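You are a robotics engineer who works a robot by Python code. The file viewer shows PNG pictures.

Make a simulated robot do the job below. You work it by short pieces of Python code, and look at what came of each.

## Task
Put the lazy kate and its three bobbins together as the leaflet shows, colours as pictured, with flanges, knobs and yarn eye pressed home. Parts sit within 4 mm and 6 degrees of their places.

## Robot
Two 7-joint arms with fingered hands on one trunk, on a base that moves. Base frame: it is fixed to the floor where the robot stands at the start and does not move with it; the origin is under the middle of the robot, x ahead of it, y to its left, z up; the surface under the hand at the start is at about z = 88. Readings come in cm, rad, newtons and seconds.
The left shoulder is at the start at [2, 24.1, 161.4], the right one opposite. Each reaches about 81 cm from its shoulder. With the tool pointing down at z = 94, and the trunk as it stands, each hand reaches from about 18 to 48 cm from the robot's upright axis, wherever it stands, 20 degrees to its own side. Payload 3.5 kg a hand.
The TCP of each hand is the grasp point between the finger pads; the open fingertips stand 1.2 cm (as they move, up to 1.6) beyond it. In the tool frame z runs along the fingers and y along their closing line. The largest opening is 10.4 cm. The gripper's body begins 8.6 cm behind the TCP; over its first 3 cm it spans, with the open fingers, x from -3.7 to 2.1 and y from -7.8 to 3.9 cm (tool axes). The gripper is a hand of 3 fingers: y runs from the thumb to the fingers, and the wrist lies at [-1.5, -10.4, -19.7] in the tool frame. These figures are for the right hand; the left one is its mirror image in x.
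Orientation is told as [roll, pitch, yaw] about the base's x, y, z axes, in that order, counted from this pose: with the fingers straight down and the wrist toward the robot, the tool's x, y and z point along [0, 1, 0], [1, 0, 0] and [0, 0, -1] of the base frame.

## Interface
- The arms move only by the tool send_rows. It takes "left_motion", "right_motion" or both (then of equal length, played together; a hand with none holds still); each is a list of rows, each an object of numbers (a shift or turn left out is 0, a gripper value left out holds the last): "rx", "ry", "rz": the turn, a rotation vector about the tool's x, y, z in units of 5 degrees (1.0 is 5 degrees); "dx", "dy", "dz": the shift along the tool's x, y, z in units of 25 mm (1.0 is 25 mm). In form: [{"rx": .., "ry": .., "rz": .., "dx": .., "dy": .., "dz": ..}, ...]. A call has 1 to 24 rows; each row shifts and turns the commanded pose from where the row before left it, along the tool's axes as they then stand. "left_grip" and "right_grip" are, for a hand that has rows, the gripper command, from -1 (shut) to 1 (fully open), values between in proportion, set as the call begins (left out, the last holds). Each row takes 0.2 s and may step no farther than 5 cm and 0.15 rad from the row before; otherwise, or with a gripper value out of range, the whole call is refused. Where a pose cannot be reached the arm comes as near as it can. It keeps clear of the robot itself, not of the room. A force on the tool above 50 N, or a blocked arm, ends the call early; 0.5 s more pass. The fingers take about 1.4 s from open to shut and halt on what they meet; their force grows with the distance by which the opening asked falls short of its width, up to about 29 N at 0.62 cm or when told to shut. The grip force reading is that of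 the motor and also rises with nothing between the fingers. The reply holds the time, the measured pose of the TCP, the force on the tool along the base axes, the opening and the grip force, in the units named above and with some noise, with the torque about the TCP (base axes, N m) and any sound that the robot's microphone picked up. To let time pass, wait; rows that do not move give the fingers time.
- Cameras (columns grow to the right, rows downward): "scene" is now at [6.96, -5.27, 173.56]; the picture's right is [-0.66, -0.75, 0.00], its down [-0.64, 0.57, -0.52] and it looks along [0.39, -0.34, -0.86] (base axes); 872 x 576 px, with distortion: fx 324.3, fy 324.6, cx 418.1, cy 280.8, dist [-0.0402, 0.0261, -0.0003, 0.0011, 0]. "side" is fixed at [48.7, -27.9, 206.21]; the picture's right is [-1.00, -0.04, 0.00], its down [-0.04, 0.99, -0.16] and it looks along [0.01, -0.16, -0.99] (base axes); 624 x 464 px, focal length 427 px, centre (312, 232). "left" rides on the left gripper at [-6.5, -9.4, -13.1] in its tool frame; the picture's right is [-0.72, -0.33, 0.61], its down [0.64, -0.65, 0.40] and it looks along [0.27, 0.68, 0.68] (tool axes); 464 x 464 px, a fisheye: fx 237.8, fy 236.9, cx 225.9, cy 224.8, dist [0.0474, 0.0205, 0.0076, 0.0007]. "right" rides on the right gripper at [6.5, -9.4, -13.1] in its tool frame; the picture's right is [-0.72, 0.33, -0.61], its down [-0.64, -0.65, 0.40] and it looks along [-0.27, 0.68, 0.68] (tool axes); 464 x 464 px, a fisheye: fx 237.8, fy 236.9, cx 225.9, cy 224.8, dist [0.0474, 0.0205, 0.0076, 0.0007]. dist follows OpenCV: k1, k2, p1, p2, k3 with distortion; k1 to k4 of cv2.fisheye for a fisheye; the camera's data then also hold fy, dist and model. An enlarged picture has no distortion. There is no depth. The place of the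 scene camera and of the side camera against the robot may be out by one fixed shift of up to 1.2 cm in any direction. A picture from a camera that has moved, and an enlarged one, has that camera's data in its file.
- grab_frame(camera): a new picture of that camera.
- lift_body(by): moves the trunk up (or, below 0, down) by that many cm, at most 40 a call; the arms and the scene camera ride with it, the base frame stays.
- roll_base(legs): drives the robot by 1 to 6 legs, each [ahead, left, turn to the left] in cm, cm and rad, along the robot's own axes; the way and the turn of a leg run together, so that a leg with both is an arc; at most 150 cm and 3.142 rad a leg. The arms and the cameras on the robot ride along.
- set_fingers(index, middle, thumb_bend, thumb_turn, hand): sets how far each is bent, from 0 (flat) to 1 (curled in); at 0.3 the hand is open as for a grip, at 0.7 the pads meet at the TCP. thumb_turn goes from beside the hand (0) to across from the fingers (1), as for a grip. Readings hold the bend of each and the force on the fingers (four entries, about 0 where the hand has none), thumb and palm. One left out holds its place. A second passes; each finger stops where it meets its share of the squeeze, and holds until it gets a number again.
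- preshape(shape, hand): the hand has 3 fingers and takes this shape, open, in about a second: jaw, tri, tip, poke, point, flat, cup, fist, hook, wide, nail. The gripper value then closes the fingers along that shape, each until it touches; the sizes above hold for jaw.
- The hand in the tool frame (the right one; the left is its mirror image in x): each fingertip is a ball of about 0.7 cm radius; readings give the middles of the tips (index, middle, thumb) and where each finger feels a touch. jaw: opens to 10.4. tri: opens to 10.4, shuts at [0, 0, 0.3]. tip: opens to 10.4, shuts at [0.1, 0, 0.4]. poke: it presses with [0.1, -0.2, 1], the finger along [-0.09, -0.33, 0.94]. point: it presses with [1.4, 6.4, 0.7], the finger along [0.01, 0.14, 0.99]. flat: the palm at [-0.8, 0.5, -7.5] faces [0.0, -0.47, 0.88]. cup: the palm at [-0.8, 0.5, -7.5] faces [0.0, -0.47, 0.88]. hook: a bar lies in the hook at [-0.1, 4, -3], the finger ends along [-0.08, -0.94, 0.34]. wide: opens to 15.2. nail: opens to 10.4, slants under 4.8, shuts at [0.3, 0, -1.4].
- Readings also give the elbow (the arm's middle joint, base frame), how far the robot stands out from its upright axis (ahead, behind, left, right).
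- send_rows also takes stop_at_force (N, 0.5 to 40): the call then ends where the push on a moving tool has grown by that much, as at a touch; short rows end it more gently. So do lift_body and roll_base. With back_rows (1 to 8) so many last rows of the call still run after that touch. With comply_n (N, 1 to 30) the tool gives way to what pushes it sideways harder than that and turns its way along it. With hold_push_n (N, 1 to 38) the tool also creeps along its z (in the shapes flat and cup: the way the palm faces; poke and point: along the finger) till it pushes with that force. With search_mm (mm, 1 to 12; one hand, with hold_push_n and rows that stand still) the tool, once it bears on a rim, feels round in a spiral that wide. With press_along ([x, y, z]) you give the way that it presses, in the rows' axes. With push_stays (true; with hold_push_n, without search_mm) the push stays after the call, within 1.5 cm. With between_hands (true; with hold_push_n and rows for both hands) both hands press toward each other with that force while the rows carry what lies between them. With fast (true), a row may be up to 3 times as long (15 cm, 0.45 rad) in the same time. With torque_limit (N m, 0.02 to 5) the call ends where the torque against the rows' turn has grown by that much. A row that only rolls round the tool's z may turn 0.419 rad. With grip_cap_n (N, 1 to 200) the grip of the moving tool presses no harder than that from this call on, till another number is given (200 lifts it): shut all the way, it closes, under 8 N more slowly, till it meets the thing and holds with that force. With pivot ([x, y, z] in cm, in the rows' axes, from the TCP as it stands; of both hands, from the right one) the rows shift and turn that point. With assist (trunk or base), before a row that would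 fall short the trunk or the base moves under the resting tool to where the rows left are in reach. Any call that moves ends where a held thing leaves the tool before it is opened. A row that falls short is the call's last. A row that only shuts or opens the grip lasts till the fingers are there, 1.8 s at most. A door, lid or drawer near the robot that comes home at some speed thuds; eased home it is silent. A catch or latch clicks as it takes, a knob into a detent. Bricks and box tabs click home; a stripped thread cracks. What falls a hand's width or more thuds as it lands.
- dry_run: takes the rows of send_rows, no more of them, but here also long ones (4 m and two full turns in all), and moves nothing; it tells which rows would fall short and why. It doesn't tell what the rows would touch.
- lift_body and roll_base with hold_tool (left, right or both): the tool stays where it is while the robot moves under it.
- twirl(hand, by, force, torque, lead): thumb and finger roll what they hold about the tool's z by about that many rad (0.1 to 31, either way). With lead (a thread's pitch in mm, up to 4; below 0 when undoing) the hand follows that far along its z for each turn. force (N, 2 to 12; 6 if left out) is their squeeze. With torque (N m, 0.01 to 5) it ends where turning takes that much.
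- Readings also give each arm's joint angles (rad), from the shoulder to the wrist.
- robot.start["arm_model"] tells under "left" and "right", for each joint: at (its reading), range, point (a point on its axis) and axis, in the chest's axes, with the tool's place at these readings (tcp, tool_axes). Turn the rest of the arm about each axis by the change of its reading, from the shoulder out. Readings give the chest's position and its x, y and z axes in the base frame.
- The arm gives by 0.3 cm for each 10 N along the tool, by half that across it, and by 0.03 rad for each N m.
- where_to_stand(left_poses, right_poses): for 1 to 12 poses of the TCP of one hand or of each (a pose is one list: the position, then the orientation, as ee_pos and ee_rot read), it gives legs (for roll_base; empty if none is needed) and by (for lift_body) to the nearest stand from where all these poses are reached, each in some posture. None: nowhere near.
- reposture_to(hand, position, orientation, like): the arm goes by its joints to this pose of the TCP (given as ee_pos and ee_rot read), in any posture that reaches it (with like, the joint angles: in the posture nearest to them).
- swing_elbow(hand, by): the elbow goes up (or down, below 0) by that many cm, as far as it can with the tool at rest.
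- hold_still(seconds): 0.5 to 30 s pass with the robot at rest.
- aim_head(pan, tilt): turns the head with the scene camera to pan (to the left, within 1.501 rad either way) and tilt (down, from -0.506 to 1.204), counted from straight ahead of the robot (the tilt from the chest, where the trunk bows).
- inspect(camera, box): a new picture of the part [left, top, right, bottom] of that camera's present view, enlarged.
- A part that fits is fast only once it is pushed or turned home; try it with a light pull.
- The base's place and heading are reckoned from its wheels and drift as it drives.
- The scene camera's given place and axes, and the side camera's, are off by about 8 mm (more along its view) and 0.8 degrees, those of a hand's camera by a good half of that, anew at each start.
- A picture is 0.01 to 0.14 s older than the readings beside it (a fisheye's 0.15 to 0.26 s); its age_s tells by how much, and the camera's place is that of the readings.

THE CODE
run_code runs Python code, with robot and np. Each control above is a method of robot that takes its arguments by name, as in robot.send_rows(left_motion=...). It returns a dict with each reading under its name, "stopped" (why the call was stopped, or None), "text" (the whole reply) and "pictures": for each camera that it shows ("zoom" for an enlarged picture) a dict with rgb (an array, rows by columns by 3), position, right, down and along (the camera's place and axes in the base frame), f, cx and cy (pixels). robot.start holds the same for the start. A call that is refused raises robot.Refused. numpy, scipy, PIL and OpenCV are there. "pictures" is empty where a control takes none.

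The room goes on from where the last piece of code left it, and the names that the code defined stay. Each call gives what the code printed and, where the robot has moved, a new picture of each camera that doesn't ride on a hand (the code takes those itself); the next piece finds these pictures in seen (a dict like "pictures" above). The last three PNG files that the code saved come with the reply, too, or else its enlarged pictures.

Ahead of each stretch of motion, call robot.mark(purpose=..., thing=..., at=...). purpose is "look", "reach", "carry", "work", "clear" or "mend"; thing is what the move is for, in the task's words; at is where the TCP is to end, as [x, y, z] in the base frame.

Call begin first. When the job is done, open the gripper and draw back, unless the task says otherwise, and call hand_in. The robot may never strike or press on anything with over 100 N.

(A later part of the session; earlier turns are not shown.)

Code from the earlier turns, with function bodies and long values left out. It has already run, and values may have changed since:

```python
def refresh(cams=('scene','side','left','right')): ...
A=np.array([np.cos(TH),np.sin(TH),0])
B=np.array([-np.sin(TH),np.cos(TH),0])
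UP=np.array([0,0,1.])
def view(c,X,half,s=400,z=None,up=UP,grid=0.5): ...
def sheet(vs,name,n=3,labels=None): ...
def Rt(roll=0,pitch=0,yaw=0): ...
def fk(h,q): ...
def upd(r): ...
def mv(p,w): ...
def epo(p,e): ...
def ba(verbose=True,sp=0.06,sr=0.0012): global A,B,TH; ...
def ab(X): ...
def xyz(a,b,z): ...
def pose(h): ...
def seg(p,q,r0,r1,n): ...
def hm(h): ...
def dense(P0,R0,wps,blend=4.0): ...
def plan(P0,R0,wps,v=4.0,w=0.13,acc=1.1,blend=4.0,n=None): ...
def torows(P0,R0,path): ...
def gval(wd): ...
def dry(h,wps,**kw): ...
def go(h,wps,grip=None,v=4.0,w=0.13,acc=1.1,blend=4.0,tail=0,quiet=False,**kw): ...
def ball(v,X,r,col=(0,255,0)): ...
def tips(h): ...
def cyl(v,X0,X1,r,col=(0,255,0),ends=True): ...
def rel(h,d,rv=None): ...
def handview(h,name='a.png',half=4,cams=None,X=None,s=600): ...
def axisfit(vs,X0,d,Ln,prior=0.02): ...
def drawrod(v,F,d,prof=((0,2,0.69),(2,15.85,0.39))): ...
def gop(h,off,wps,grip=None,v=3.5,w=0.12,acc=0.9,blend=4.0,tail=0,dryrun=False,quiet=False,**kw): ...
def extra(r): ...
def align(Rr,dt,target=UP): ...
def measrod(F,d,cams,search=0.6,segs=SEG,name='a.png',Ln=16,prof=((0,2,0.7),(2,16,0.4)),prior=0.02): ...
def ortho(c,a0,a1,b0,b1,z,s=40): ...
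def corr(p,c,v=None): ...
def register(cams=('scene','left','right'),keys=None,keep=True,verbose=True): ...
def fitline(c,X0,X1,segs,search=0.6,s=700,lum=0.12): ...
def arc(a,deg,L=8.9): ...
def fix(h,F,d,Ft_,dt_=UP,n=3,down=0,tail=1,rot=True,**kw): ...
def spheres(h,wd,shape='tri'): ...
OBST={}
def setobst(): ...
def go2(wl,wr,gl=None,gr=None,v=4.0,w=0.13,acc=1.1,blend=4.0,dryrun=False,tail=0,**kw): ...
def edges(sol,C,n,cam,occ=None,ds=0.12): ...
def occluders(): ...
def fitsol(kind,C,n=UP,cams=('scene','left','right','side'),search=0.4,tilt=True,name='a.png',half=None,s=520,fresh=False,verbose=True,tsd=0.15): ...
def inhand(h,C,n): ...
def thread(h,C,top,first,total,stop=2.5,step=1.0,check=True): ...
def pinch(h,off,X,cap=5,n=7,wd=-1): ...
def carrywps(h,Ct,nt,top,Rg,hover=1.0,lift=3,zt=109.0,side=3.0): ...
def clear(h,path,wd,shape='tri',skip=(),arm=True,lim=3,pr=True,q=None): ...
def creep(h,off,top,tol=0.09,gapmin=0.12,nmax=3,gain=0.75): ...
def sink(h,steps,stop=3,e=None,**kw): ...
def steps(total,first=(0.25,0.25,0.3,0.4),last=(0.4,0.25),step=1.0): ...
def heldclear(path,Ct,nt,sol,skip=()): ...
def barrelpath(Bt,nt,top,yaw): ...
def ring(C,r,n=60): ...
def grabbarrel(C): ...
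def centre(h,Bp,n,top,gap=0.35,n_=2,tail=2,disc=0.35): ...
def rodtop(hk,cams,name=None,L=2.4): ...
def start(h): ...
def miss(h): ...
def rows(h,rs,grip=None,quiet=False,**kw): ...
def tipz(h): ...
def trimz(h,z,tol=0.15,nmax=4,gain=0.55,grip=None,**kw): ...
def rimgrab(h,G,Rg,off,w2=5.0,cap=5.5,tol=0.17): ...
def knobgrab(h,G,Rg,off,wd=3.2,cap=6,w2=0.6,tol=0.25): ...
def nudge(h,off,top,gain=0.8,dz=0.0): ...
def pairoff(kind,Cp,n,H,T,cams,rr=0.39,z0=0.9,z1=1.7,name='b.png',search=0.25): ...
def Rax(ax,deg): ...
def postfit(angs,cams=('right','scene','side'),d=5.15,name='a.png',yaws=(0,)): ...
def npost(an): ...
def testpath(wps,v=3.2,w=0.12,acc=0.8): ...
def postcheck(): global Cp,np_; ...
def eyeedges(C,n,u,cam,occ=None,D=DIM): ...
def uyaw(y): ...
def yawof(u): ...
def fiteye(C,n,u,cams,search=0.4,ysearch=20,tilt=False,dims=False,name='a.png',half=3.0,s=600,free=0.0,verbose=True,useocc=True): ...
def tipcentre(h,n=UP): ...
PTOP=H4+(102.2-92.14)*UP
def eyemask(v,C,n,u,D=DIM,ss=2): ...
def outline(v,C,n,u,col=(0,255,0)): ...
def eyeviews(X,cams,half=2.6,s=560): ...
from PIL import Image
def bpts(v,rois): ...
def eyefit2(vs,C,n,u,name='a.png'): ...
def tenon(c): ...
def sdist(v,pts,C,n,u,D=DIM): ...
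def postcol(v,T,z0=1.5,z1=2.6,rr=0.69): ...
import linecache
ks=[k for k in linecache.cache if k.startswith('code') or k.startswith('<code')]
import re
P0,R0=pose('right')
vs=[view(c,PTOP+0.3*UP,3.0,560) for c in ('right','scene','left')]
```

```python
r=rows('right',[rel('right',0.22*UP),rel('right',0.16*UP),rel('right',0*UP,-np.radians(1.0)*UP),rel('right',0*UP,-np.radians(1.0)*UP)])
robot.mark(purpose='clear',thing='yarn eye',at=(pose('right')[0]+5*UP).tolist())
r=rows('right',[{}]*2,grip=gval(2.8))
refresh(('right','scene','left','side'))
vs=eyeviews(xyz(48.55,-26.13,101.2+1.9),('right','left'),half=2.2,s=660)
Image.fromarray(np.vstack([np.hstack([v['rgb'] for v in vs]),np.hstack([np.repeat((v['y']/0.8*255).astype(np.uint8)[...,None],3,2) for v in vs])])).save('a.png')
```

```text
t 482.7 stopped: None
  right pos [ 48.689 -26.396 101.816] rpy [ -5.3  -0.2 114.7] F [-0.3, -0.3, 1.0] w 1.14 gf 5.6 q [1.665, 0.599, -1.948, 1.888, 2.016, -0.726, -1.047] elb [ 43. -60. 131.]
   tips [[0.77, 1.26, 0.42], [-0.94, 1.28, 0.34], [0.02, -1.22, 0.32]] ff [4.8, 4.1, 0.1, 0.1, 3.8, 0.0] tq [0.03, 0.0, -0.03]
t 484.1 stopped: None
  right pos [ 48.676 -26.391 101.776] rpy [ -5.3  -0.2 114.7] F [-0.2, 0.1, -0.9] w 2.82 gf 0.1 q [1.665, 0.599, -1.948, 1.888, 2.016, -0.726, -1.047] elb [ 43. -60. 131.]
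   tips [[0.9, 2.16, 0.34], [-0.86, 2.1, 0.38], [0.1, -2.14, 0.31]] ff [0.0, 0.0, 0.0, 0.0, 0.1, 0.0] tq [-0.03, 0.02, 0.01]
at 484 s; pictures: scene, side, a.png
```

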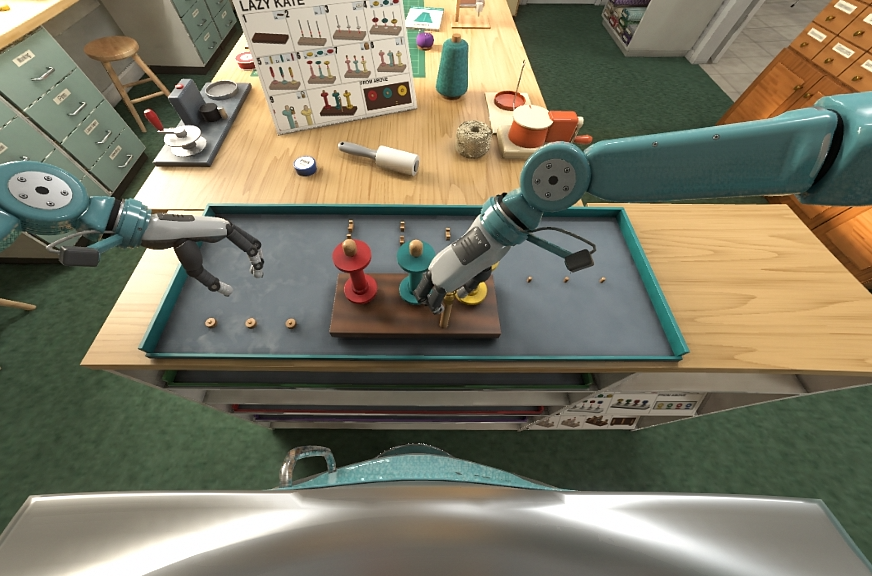

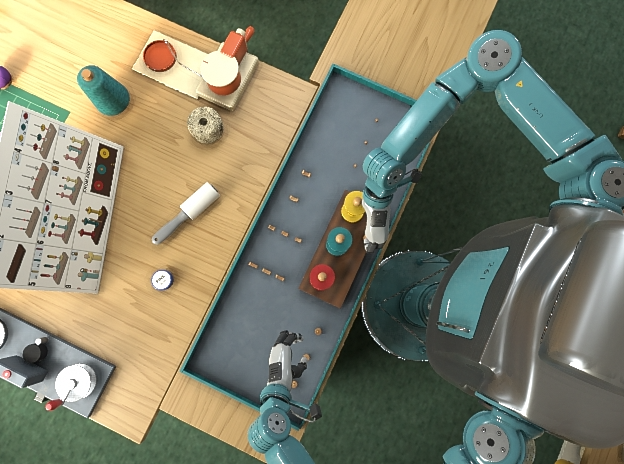

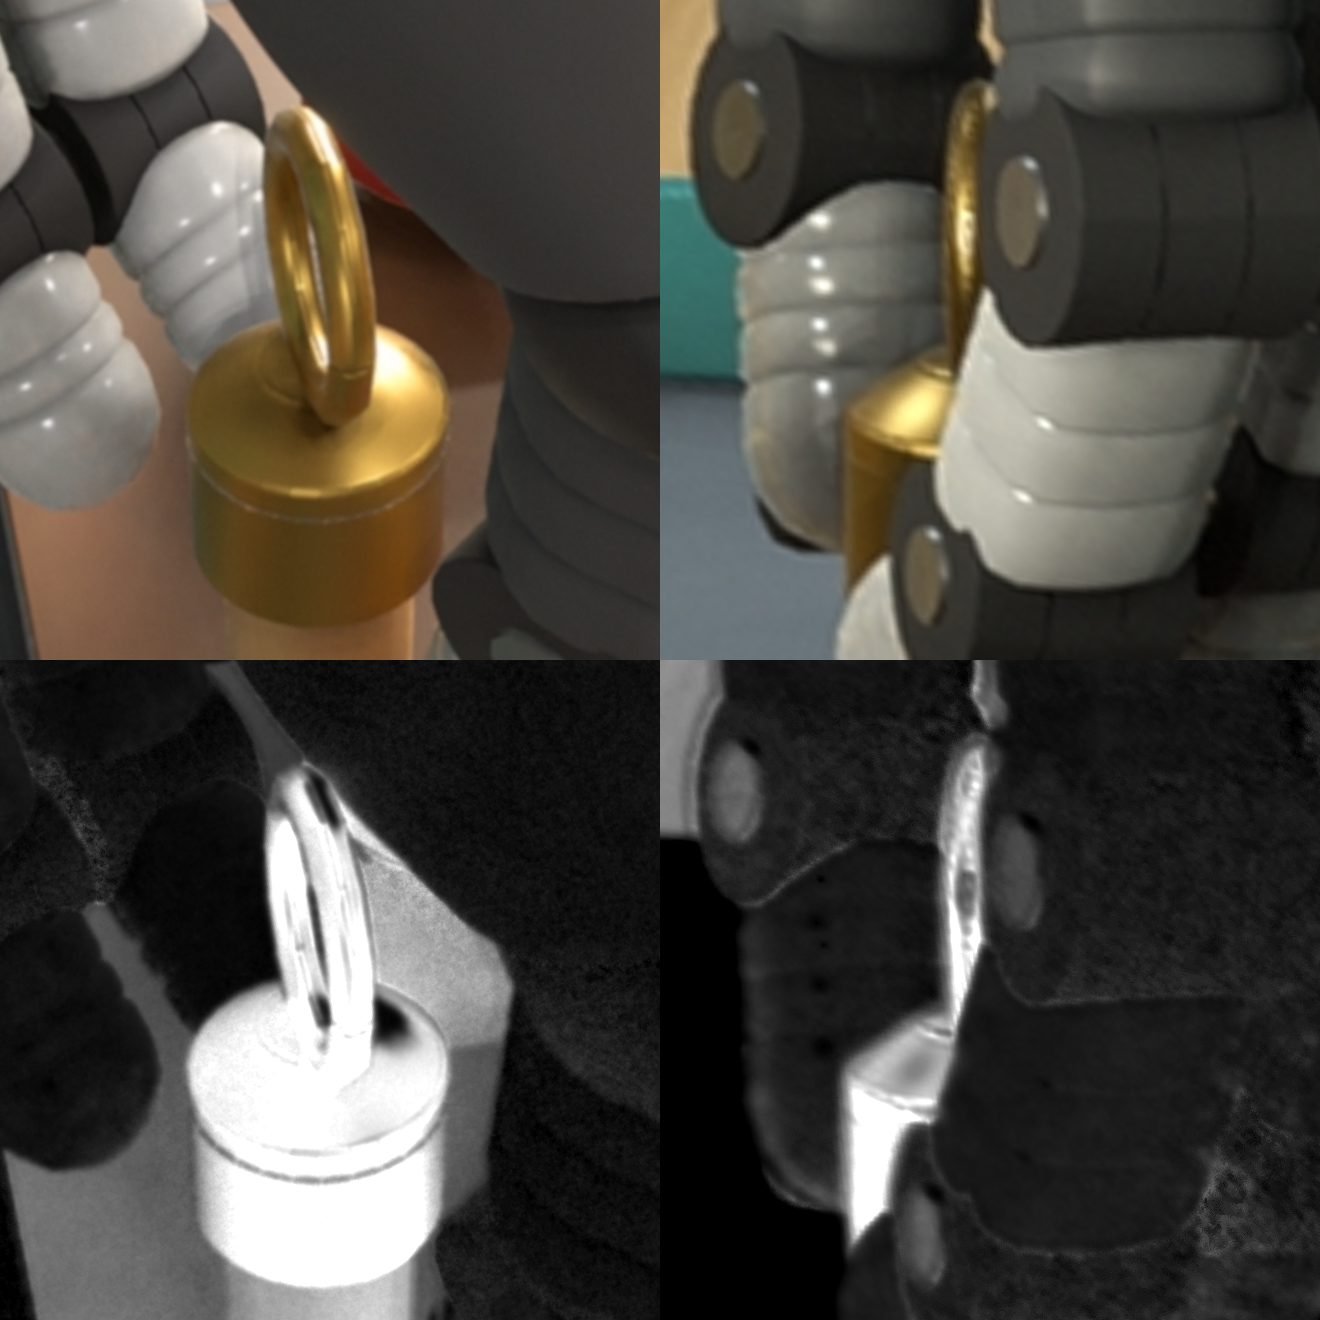

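```python
vs[0]['solid']=vs[1]['solid']=True
vs[0]['pts']=bpts(vs[0],[(255,140,285,318,0.45),(358,215,382,318,0.7),(180,322,275,450,0.5),(190,500,446,635,0.68),(425,350,455,440,0.6)])
vs[1]['pts']=bpts(vs[1],[(272,185,292,350,0.35),(292,72,325,95,0.35),(178,400,192,580,0.4),(190,352,280,405,0.4)])
res=eyefit2(vs,xyz(48.55,-26.13,101.2),UP,uyaw(1)); print([ab(p[0]) for p in res])
Cq,nq,uq,_=fiteye(res[0][0],res[0][1],res[0][2],('right',),search=0.07,ysearch=0,name='b.png',psd=0.3,useocc=False)
```

```text
tilt [ 0.8 -0.5] ring yaw 0.7 median res 0.013999999999999999
[array([ 48.434, -26.128, 101.167]), array([ 48.625, -26.145, 101.295])]
eye foot [ 48.414 -26.232 101.278] tilt [ 0.8 -0.5] ring yaw 0.7 score 0.286
at 484 s; pictures: a.png, b.png
```

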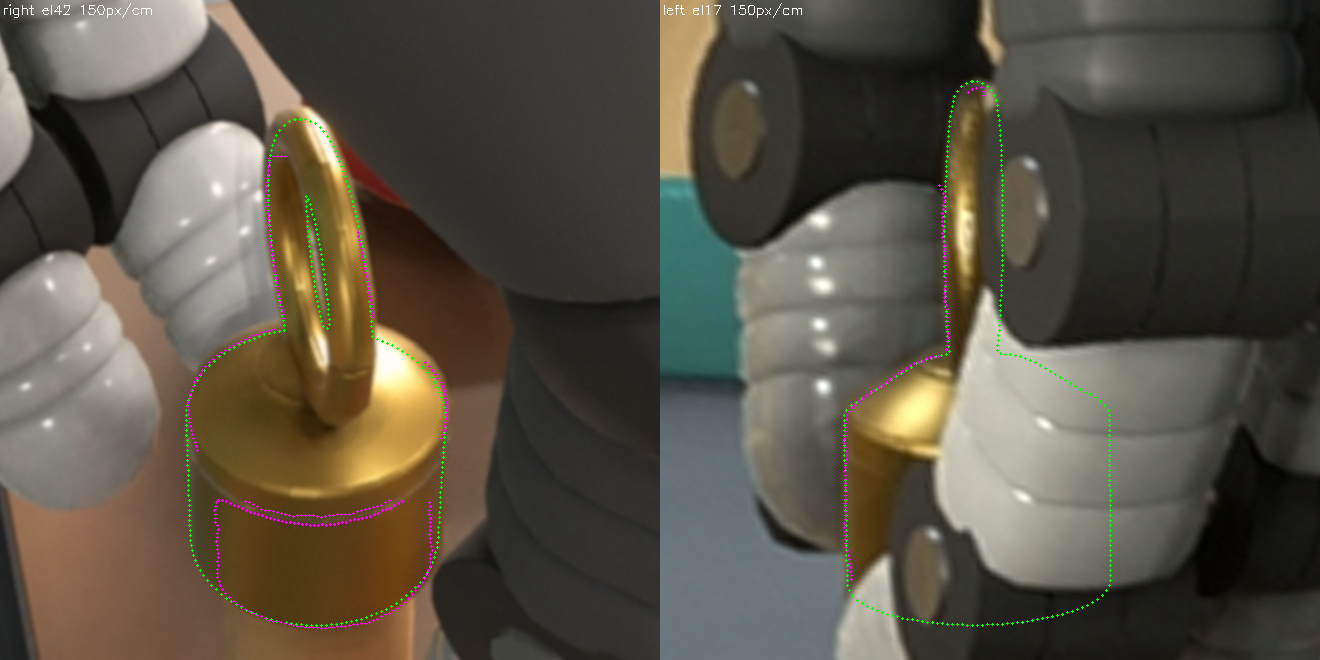

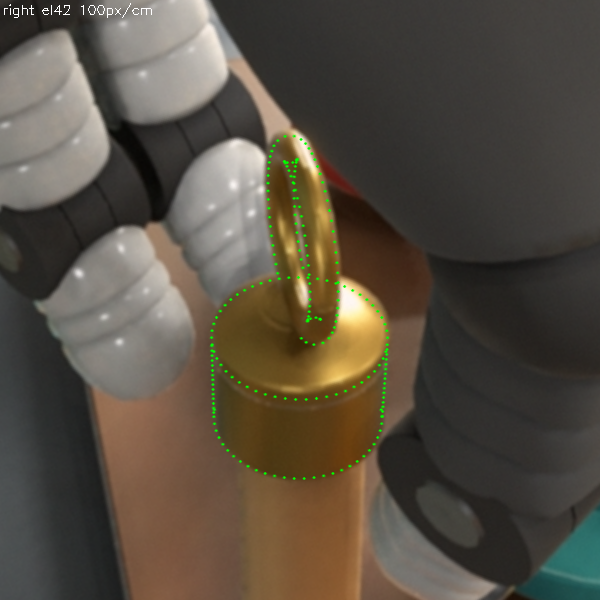

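```python
P0,R0=pose('right'); sh=-0.14*A+0.12*B
RP=Rt(-10,0,95); PP=xyz(50,-50,110)
wps=[(P0+sh+0.7*UP,R0,0.3),(P0+sh+8.5*UP,R0,2.0),(PP,RP,0)]
path=gop('right',[0,0,0],wps,dryrun=True,v=3.2,w=0.12,acc=0.6)
res_=clear('right',path,2.8); print([ab(p[0]).round(1).tolist() for p in path])
assert min(v[0] for v in res_.values())>0.25
robot.mark(purpose='clear',thing='yarn eye',at=PP.tolist())
r=gop('right',[0,0,0],wps,v=3.2,w=0.12,acc=0.6)
refresh(('right','scene','left','side'))
vs=[view(c,xyz(53,-21.1,98),19,800) for c in ('scene','side')]; sheet(vs,'a.png',2)
vs=[view(c,xyz(52,-21.1,99),12,800) for c in ('left','right')]; sheet(vs,'b.png',2)
```

```text
16 rows every row is in reach
clearance {'eye': (0.45, 0, 14), 'ring': (0.49, 2, 22), 'post': (0.59, 0, 14), 'U3': (0.78, 0, 33), 'K3': (2.25, 0, 35), 'B3': (2.88, 0, 32), 'rod3': (2.95, 0, 35)} ik 0.0 [1.88, 1.38, -1.91, 2.02, 2.11, -1.04, -1.26]
[[48.6, -26.3, 102.1], [48.5, -26.3, 103.0], [48.5, -26.3, 104.4], [48.5, -26.3, 106.4], [48.5, -26.3, 108.9], [48.7, -28.7, 110.2], [48.9, -31.6, 110.2], [49.0, -34.5, 110.2], [49.2, -37.5, 110.1], [49.4, -40.4, 110.1], [49.6, -43.4, 110.1], [49.7, -45.8, 110.0], [49.9, -47.7, 110.0], [49.9, -49.0, 110.0], [50.0, -49.8, 110.0], [50.0, -50.0, 110.0]]
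16 rows; miss [ 0.109 -0.091 -0.144] [0.15 0.46 0.01]
t 487.6 stopped: None
  right pos [ 50.109 -50.091 109.856] rpy [-9.5  0.  95. ] F [-0.3, 0.1, 0.2] w 2.79 gf 0.1 q [1.805, 1.374, -1.843, 2.011, 2.103, -1.04, -1.26] elb [ 25. -74. 133.]
   tips [[0.9, 2.16, 0.34], [-0.86, 2.1, 0.38], [0.07, -2.17, 0.27]] ff [0.0, 0.0, 0.0, 0.0, 0.0, 0.0] touch None
at 488 s; pictures: scene, side, a.png, b.png
```

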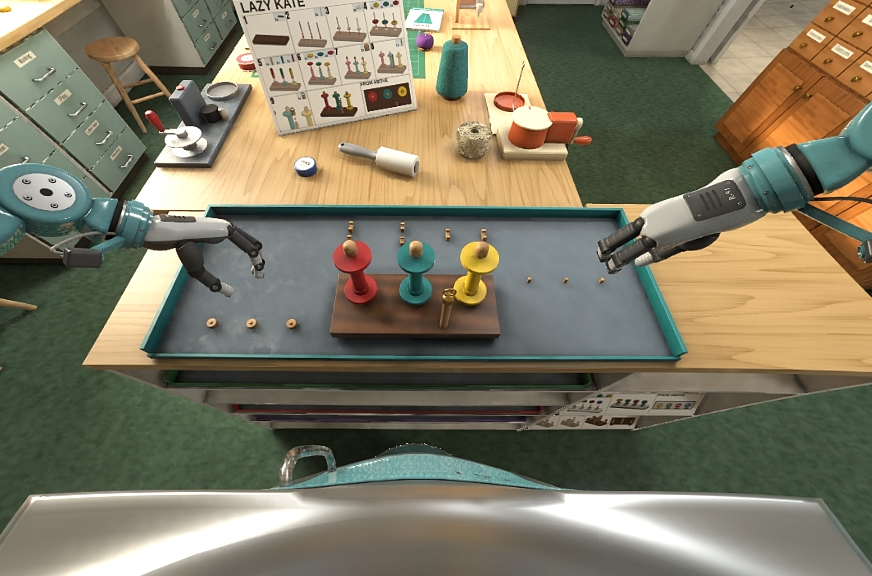

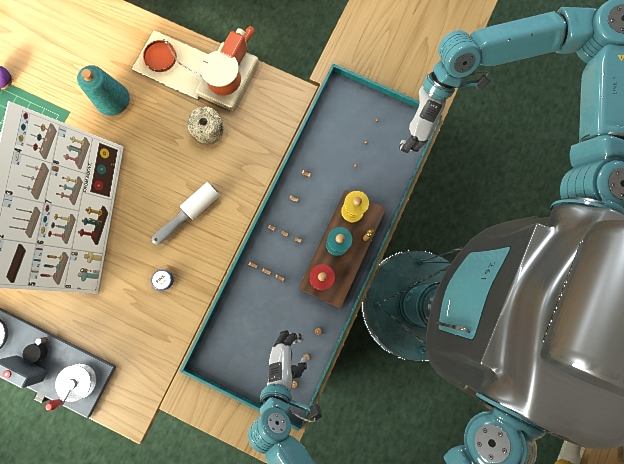

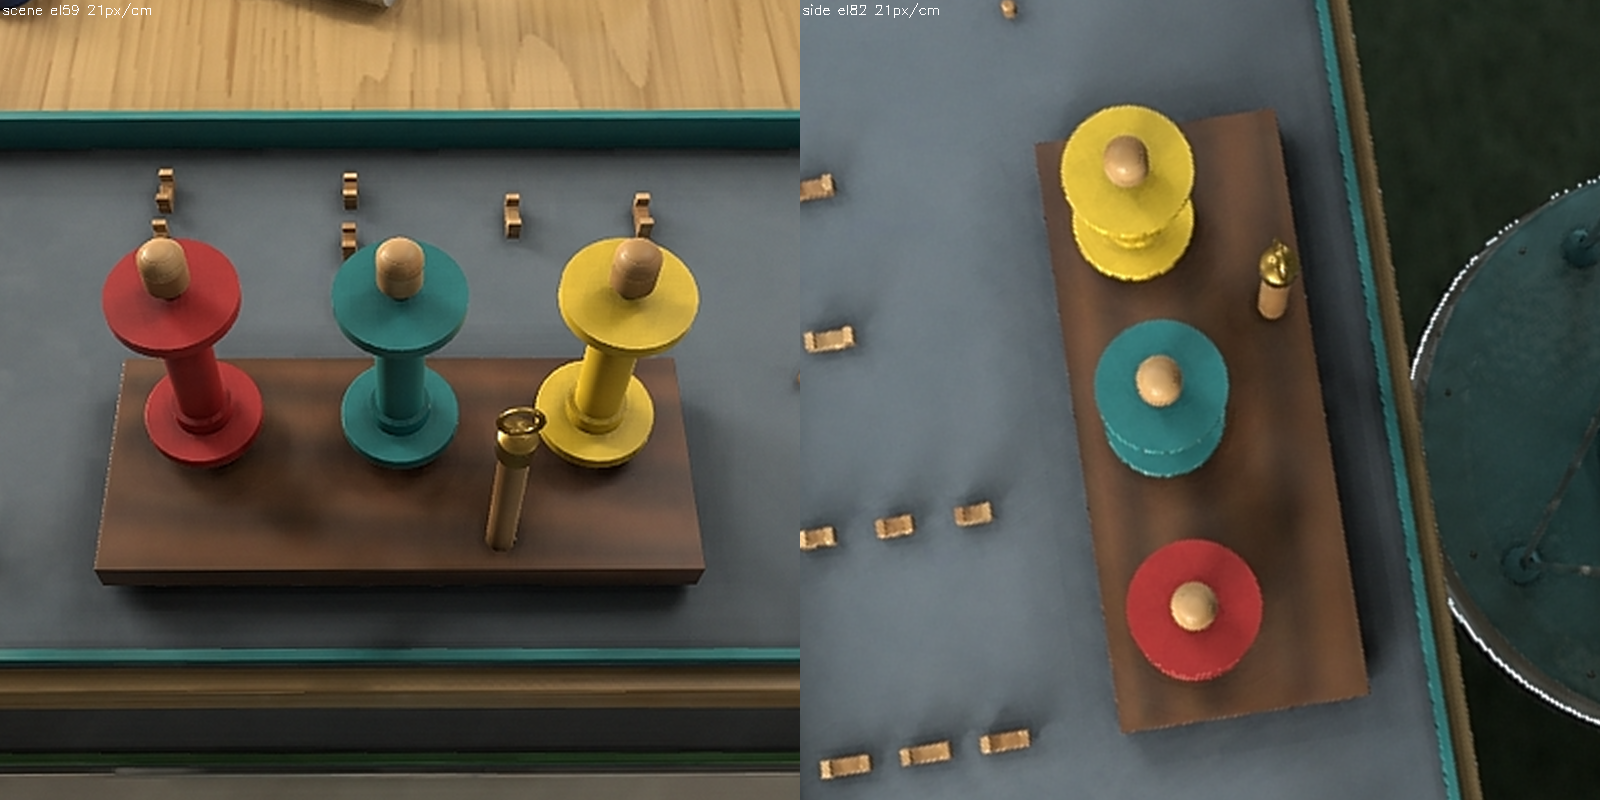

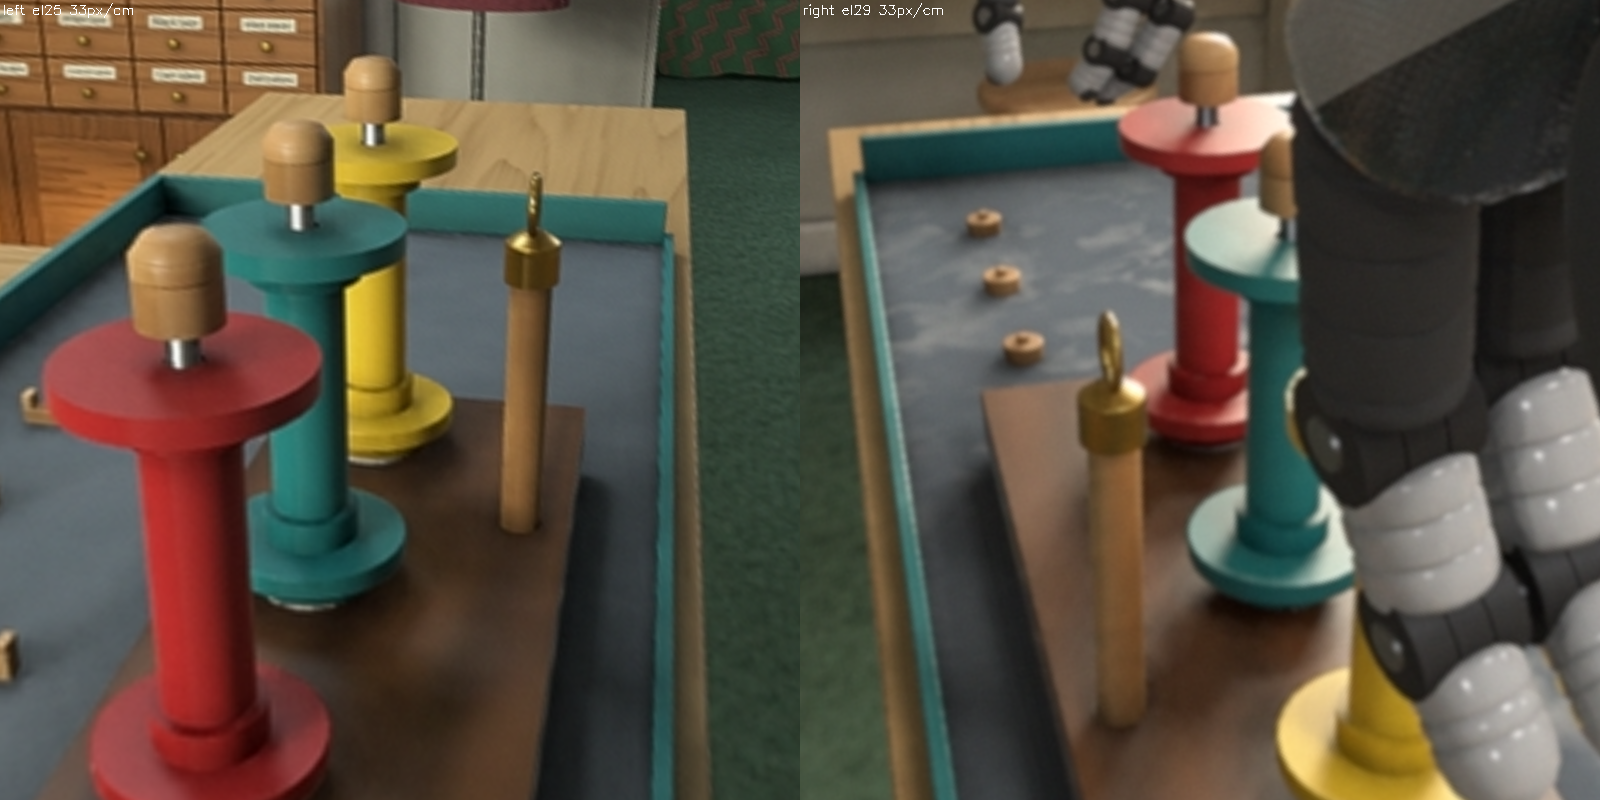

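```python
for nm,b in (('red',-11.11),('teal',-21.12),('yellow',-31.13)):
    print(nm)
    fitsol('knob',xyz(54.77,b,107.25),UP,cams=('scene','left','side'),tilt=False,search=0.3,name=None,s=360)
    fitsol('upper',xyz(54.77,b,104.2),UP,cams=('scene','left','side'),tilt=True,search=0.3,name=None,s=420)
    fitsol('lower',xyz(54.77,b,95.1),UP,cams=('scene','left'),tilt=False,search=0.3,name=None,s=420)
Cq,nq,uq,_=fiteye(xyz(48.5,-26.13,101.25),UP,uyaw(1),('scene','side','right','left'),search=0.2,ysearch=5,name='a.png',tilt=True,tsd=0.05,useocc=False,s=420,lum=0.5)
z=robot.inspect(camera='scene',box=[245,0,425,135]); Image.fromarray(z['pictures']['zoom']['rgb']).save('b.png')
z=robot.inspect(camera='scene',box=[305,78,415,125]); Image.fromarray(z['pictures']['zoom']['rgb']).save('c.png')
```

```text
red
knob C [ 54.739 -11.096 107.333] tilt deg [0. 0.] score 0.178 [('scene', 175), ('left', 165), ('side', 186)]
upper C [ 54.74  -11.124 104.221] tilt deg [ 0.1 -0.4] score 0.214 [('scene', 291), ('left', 290), ('side', 292)]
lower C [ 54.776 -11.102  95.065] tilt deg [0. 0.] score 0.151 [('scene', 433), ('left', 432)]
teal
knob C [ 54.751 -21.132 107.305] tilt deg [0. 0.] score 0.191 [('scene', 178), ('left', 165), ('side', 179)]
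upper C [ 54.681 -21.145 104.225] tilt deg [ 0.5 -0.6] score 0.201 [('scene', 290), ('left', 291), ('side', 291)]
lower C [ 54.733 -21.143  95.017] tilt deg [0. 0.] score 0.164 [('scene', 432), ('left', 417)]
yellow
knob C [ 54.724 -31.154 107.315] tilt deg [0. 0.] score 0.152 [('scene', 175), ('left', 165), ('side', 178)]
upper C [ 54.724 -31.164 104.215] tilt deg [-0.3 -0.5] score 0.229 [('scene', 291), ('left', 292), ('side', 291)]
lower C [ 54.744 -31.128  95.068] tilt deg [0. 0.] score 0.176 [('scene', 433), ('left', 408)]
eye foot [ 48.471 -26.124 101.182] tilt [ 0.1 -0. ] ring yaw 0.4 score 0.251
at 488 s; pictures: a.png, b.png, c.png
```

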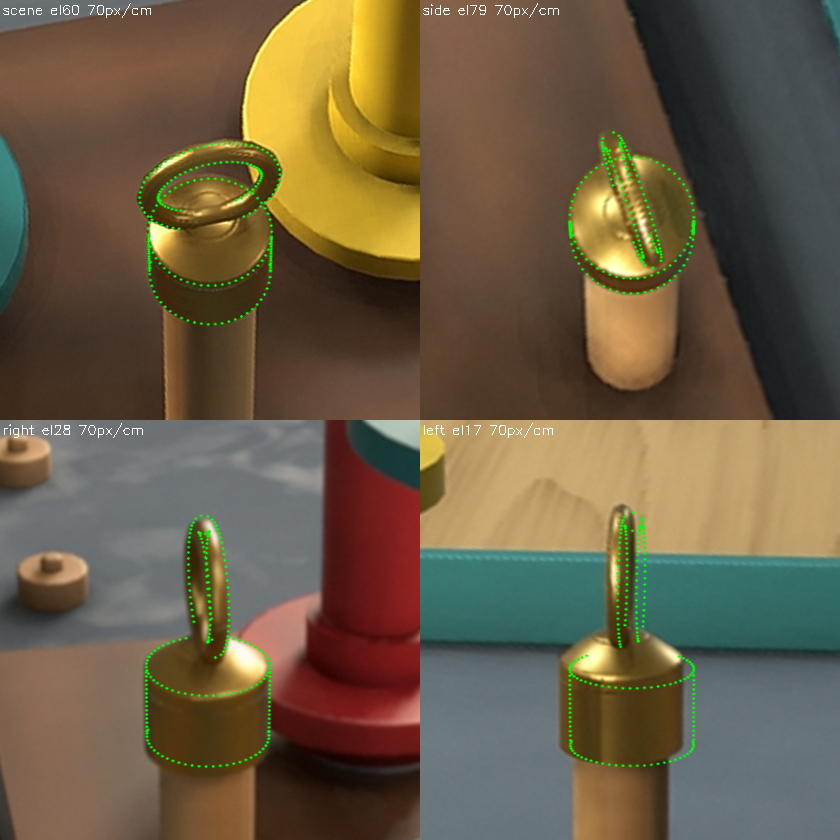

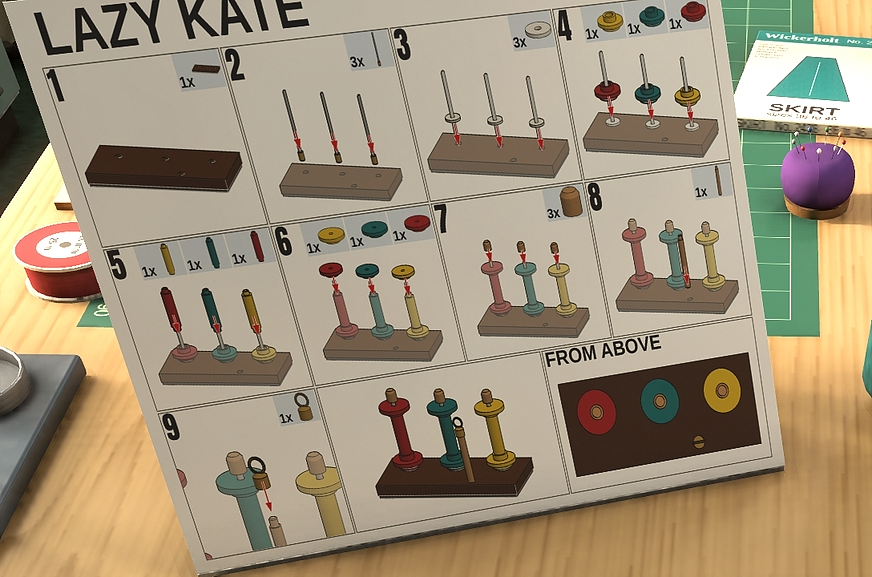

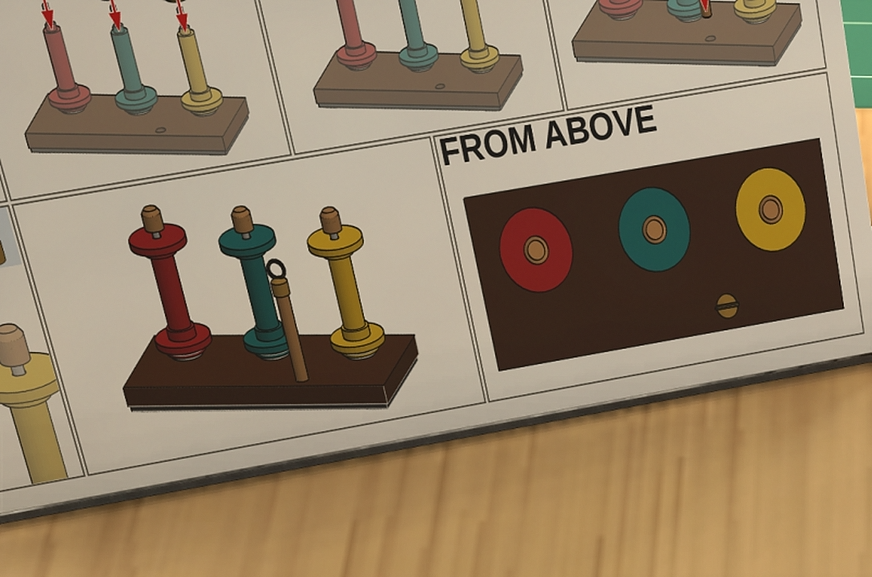

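Request:
hand_in()

```text
Handed in.
```

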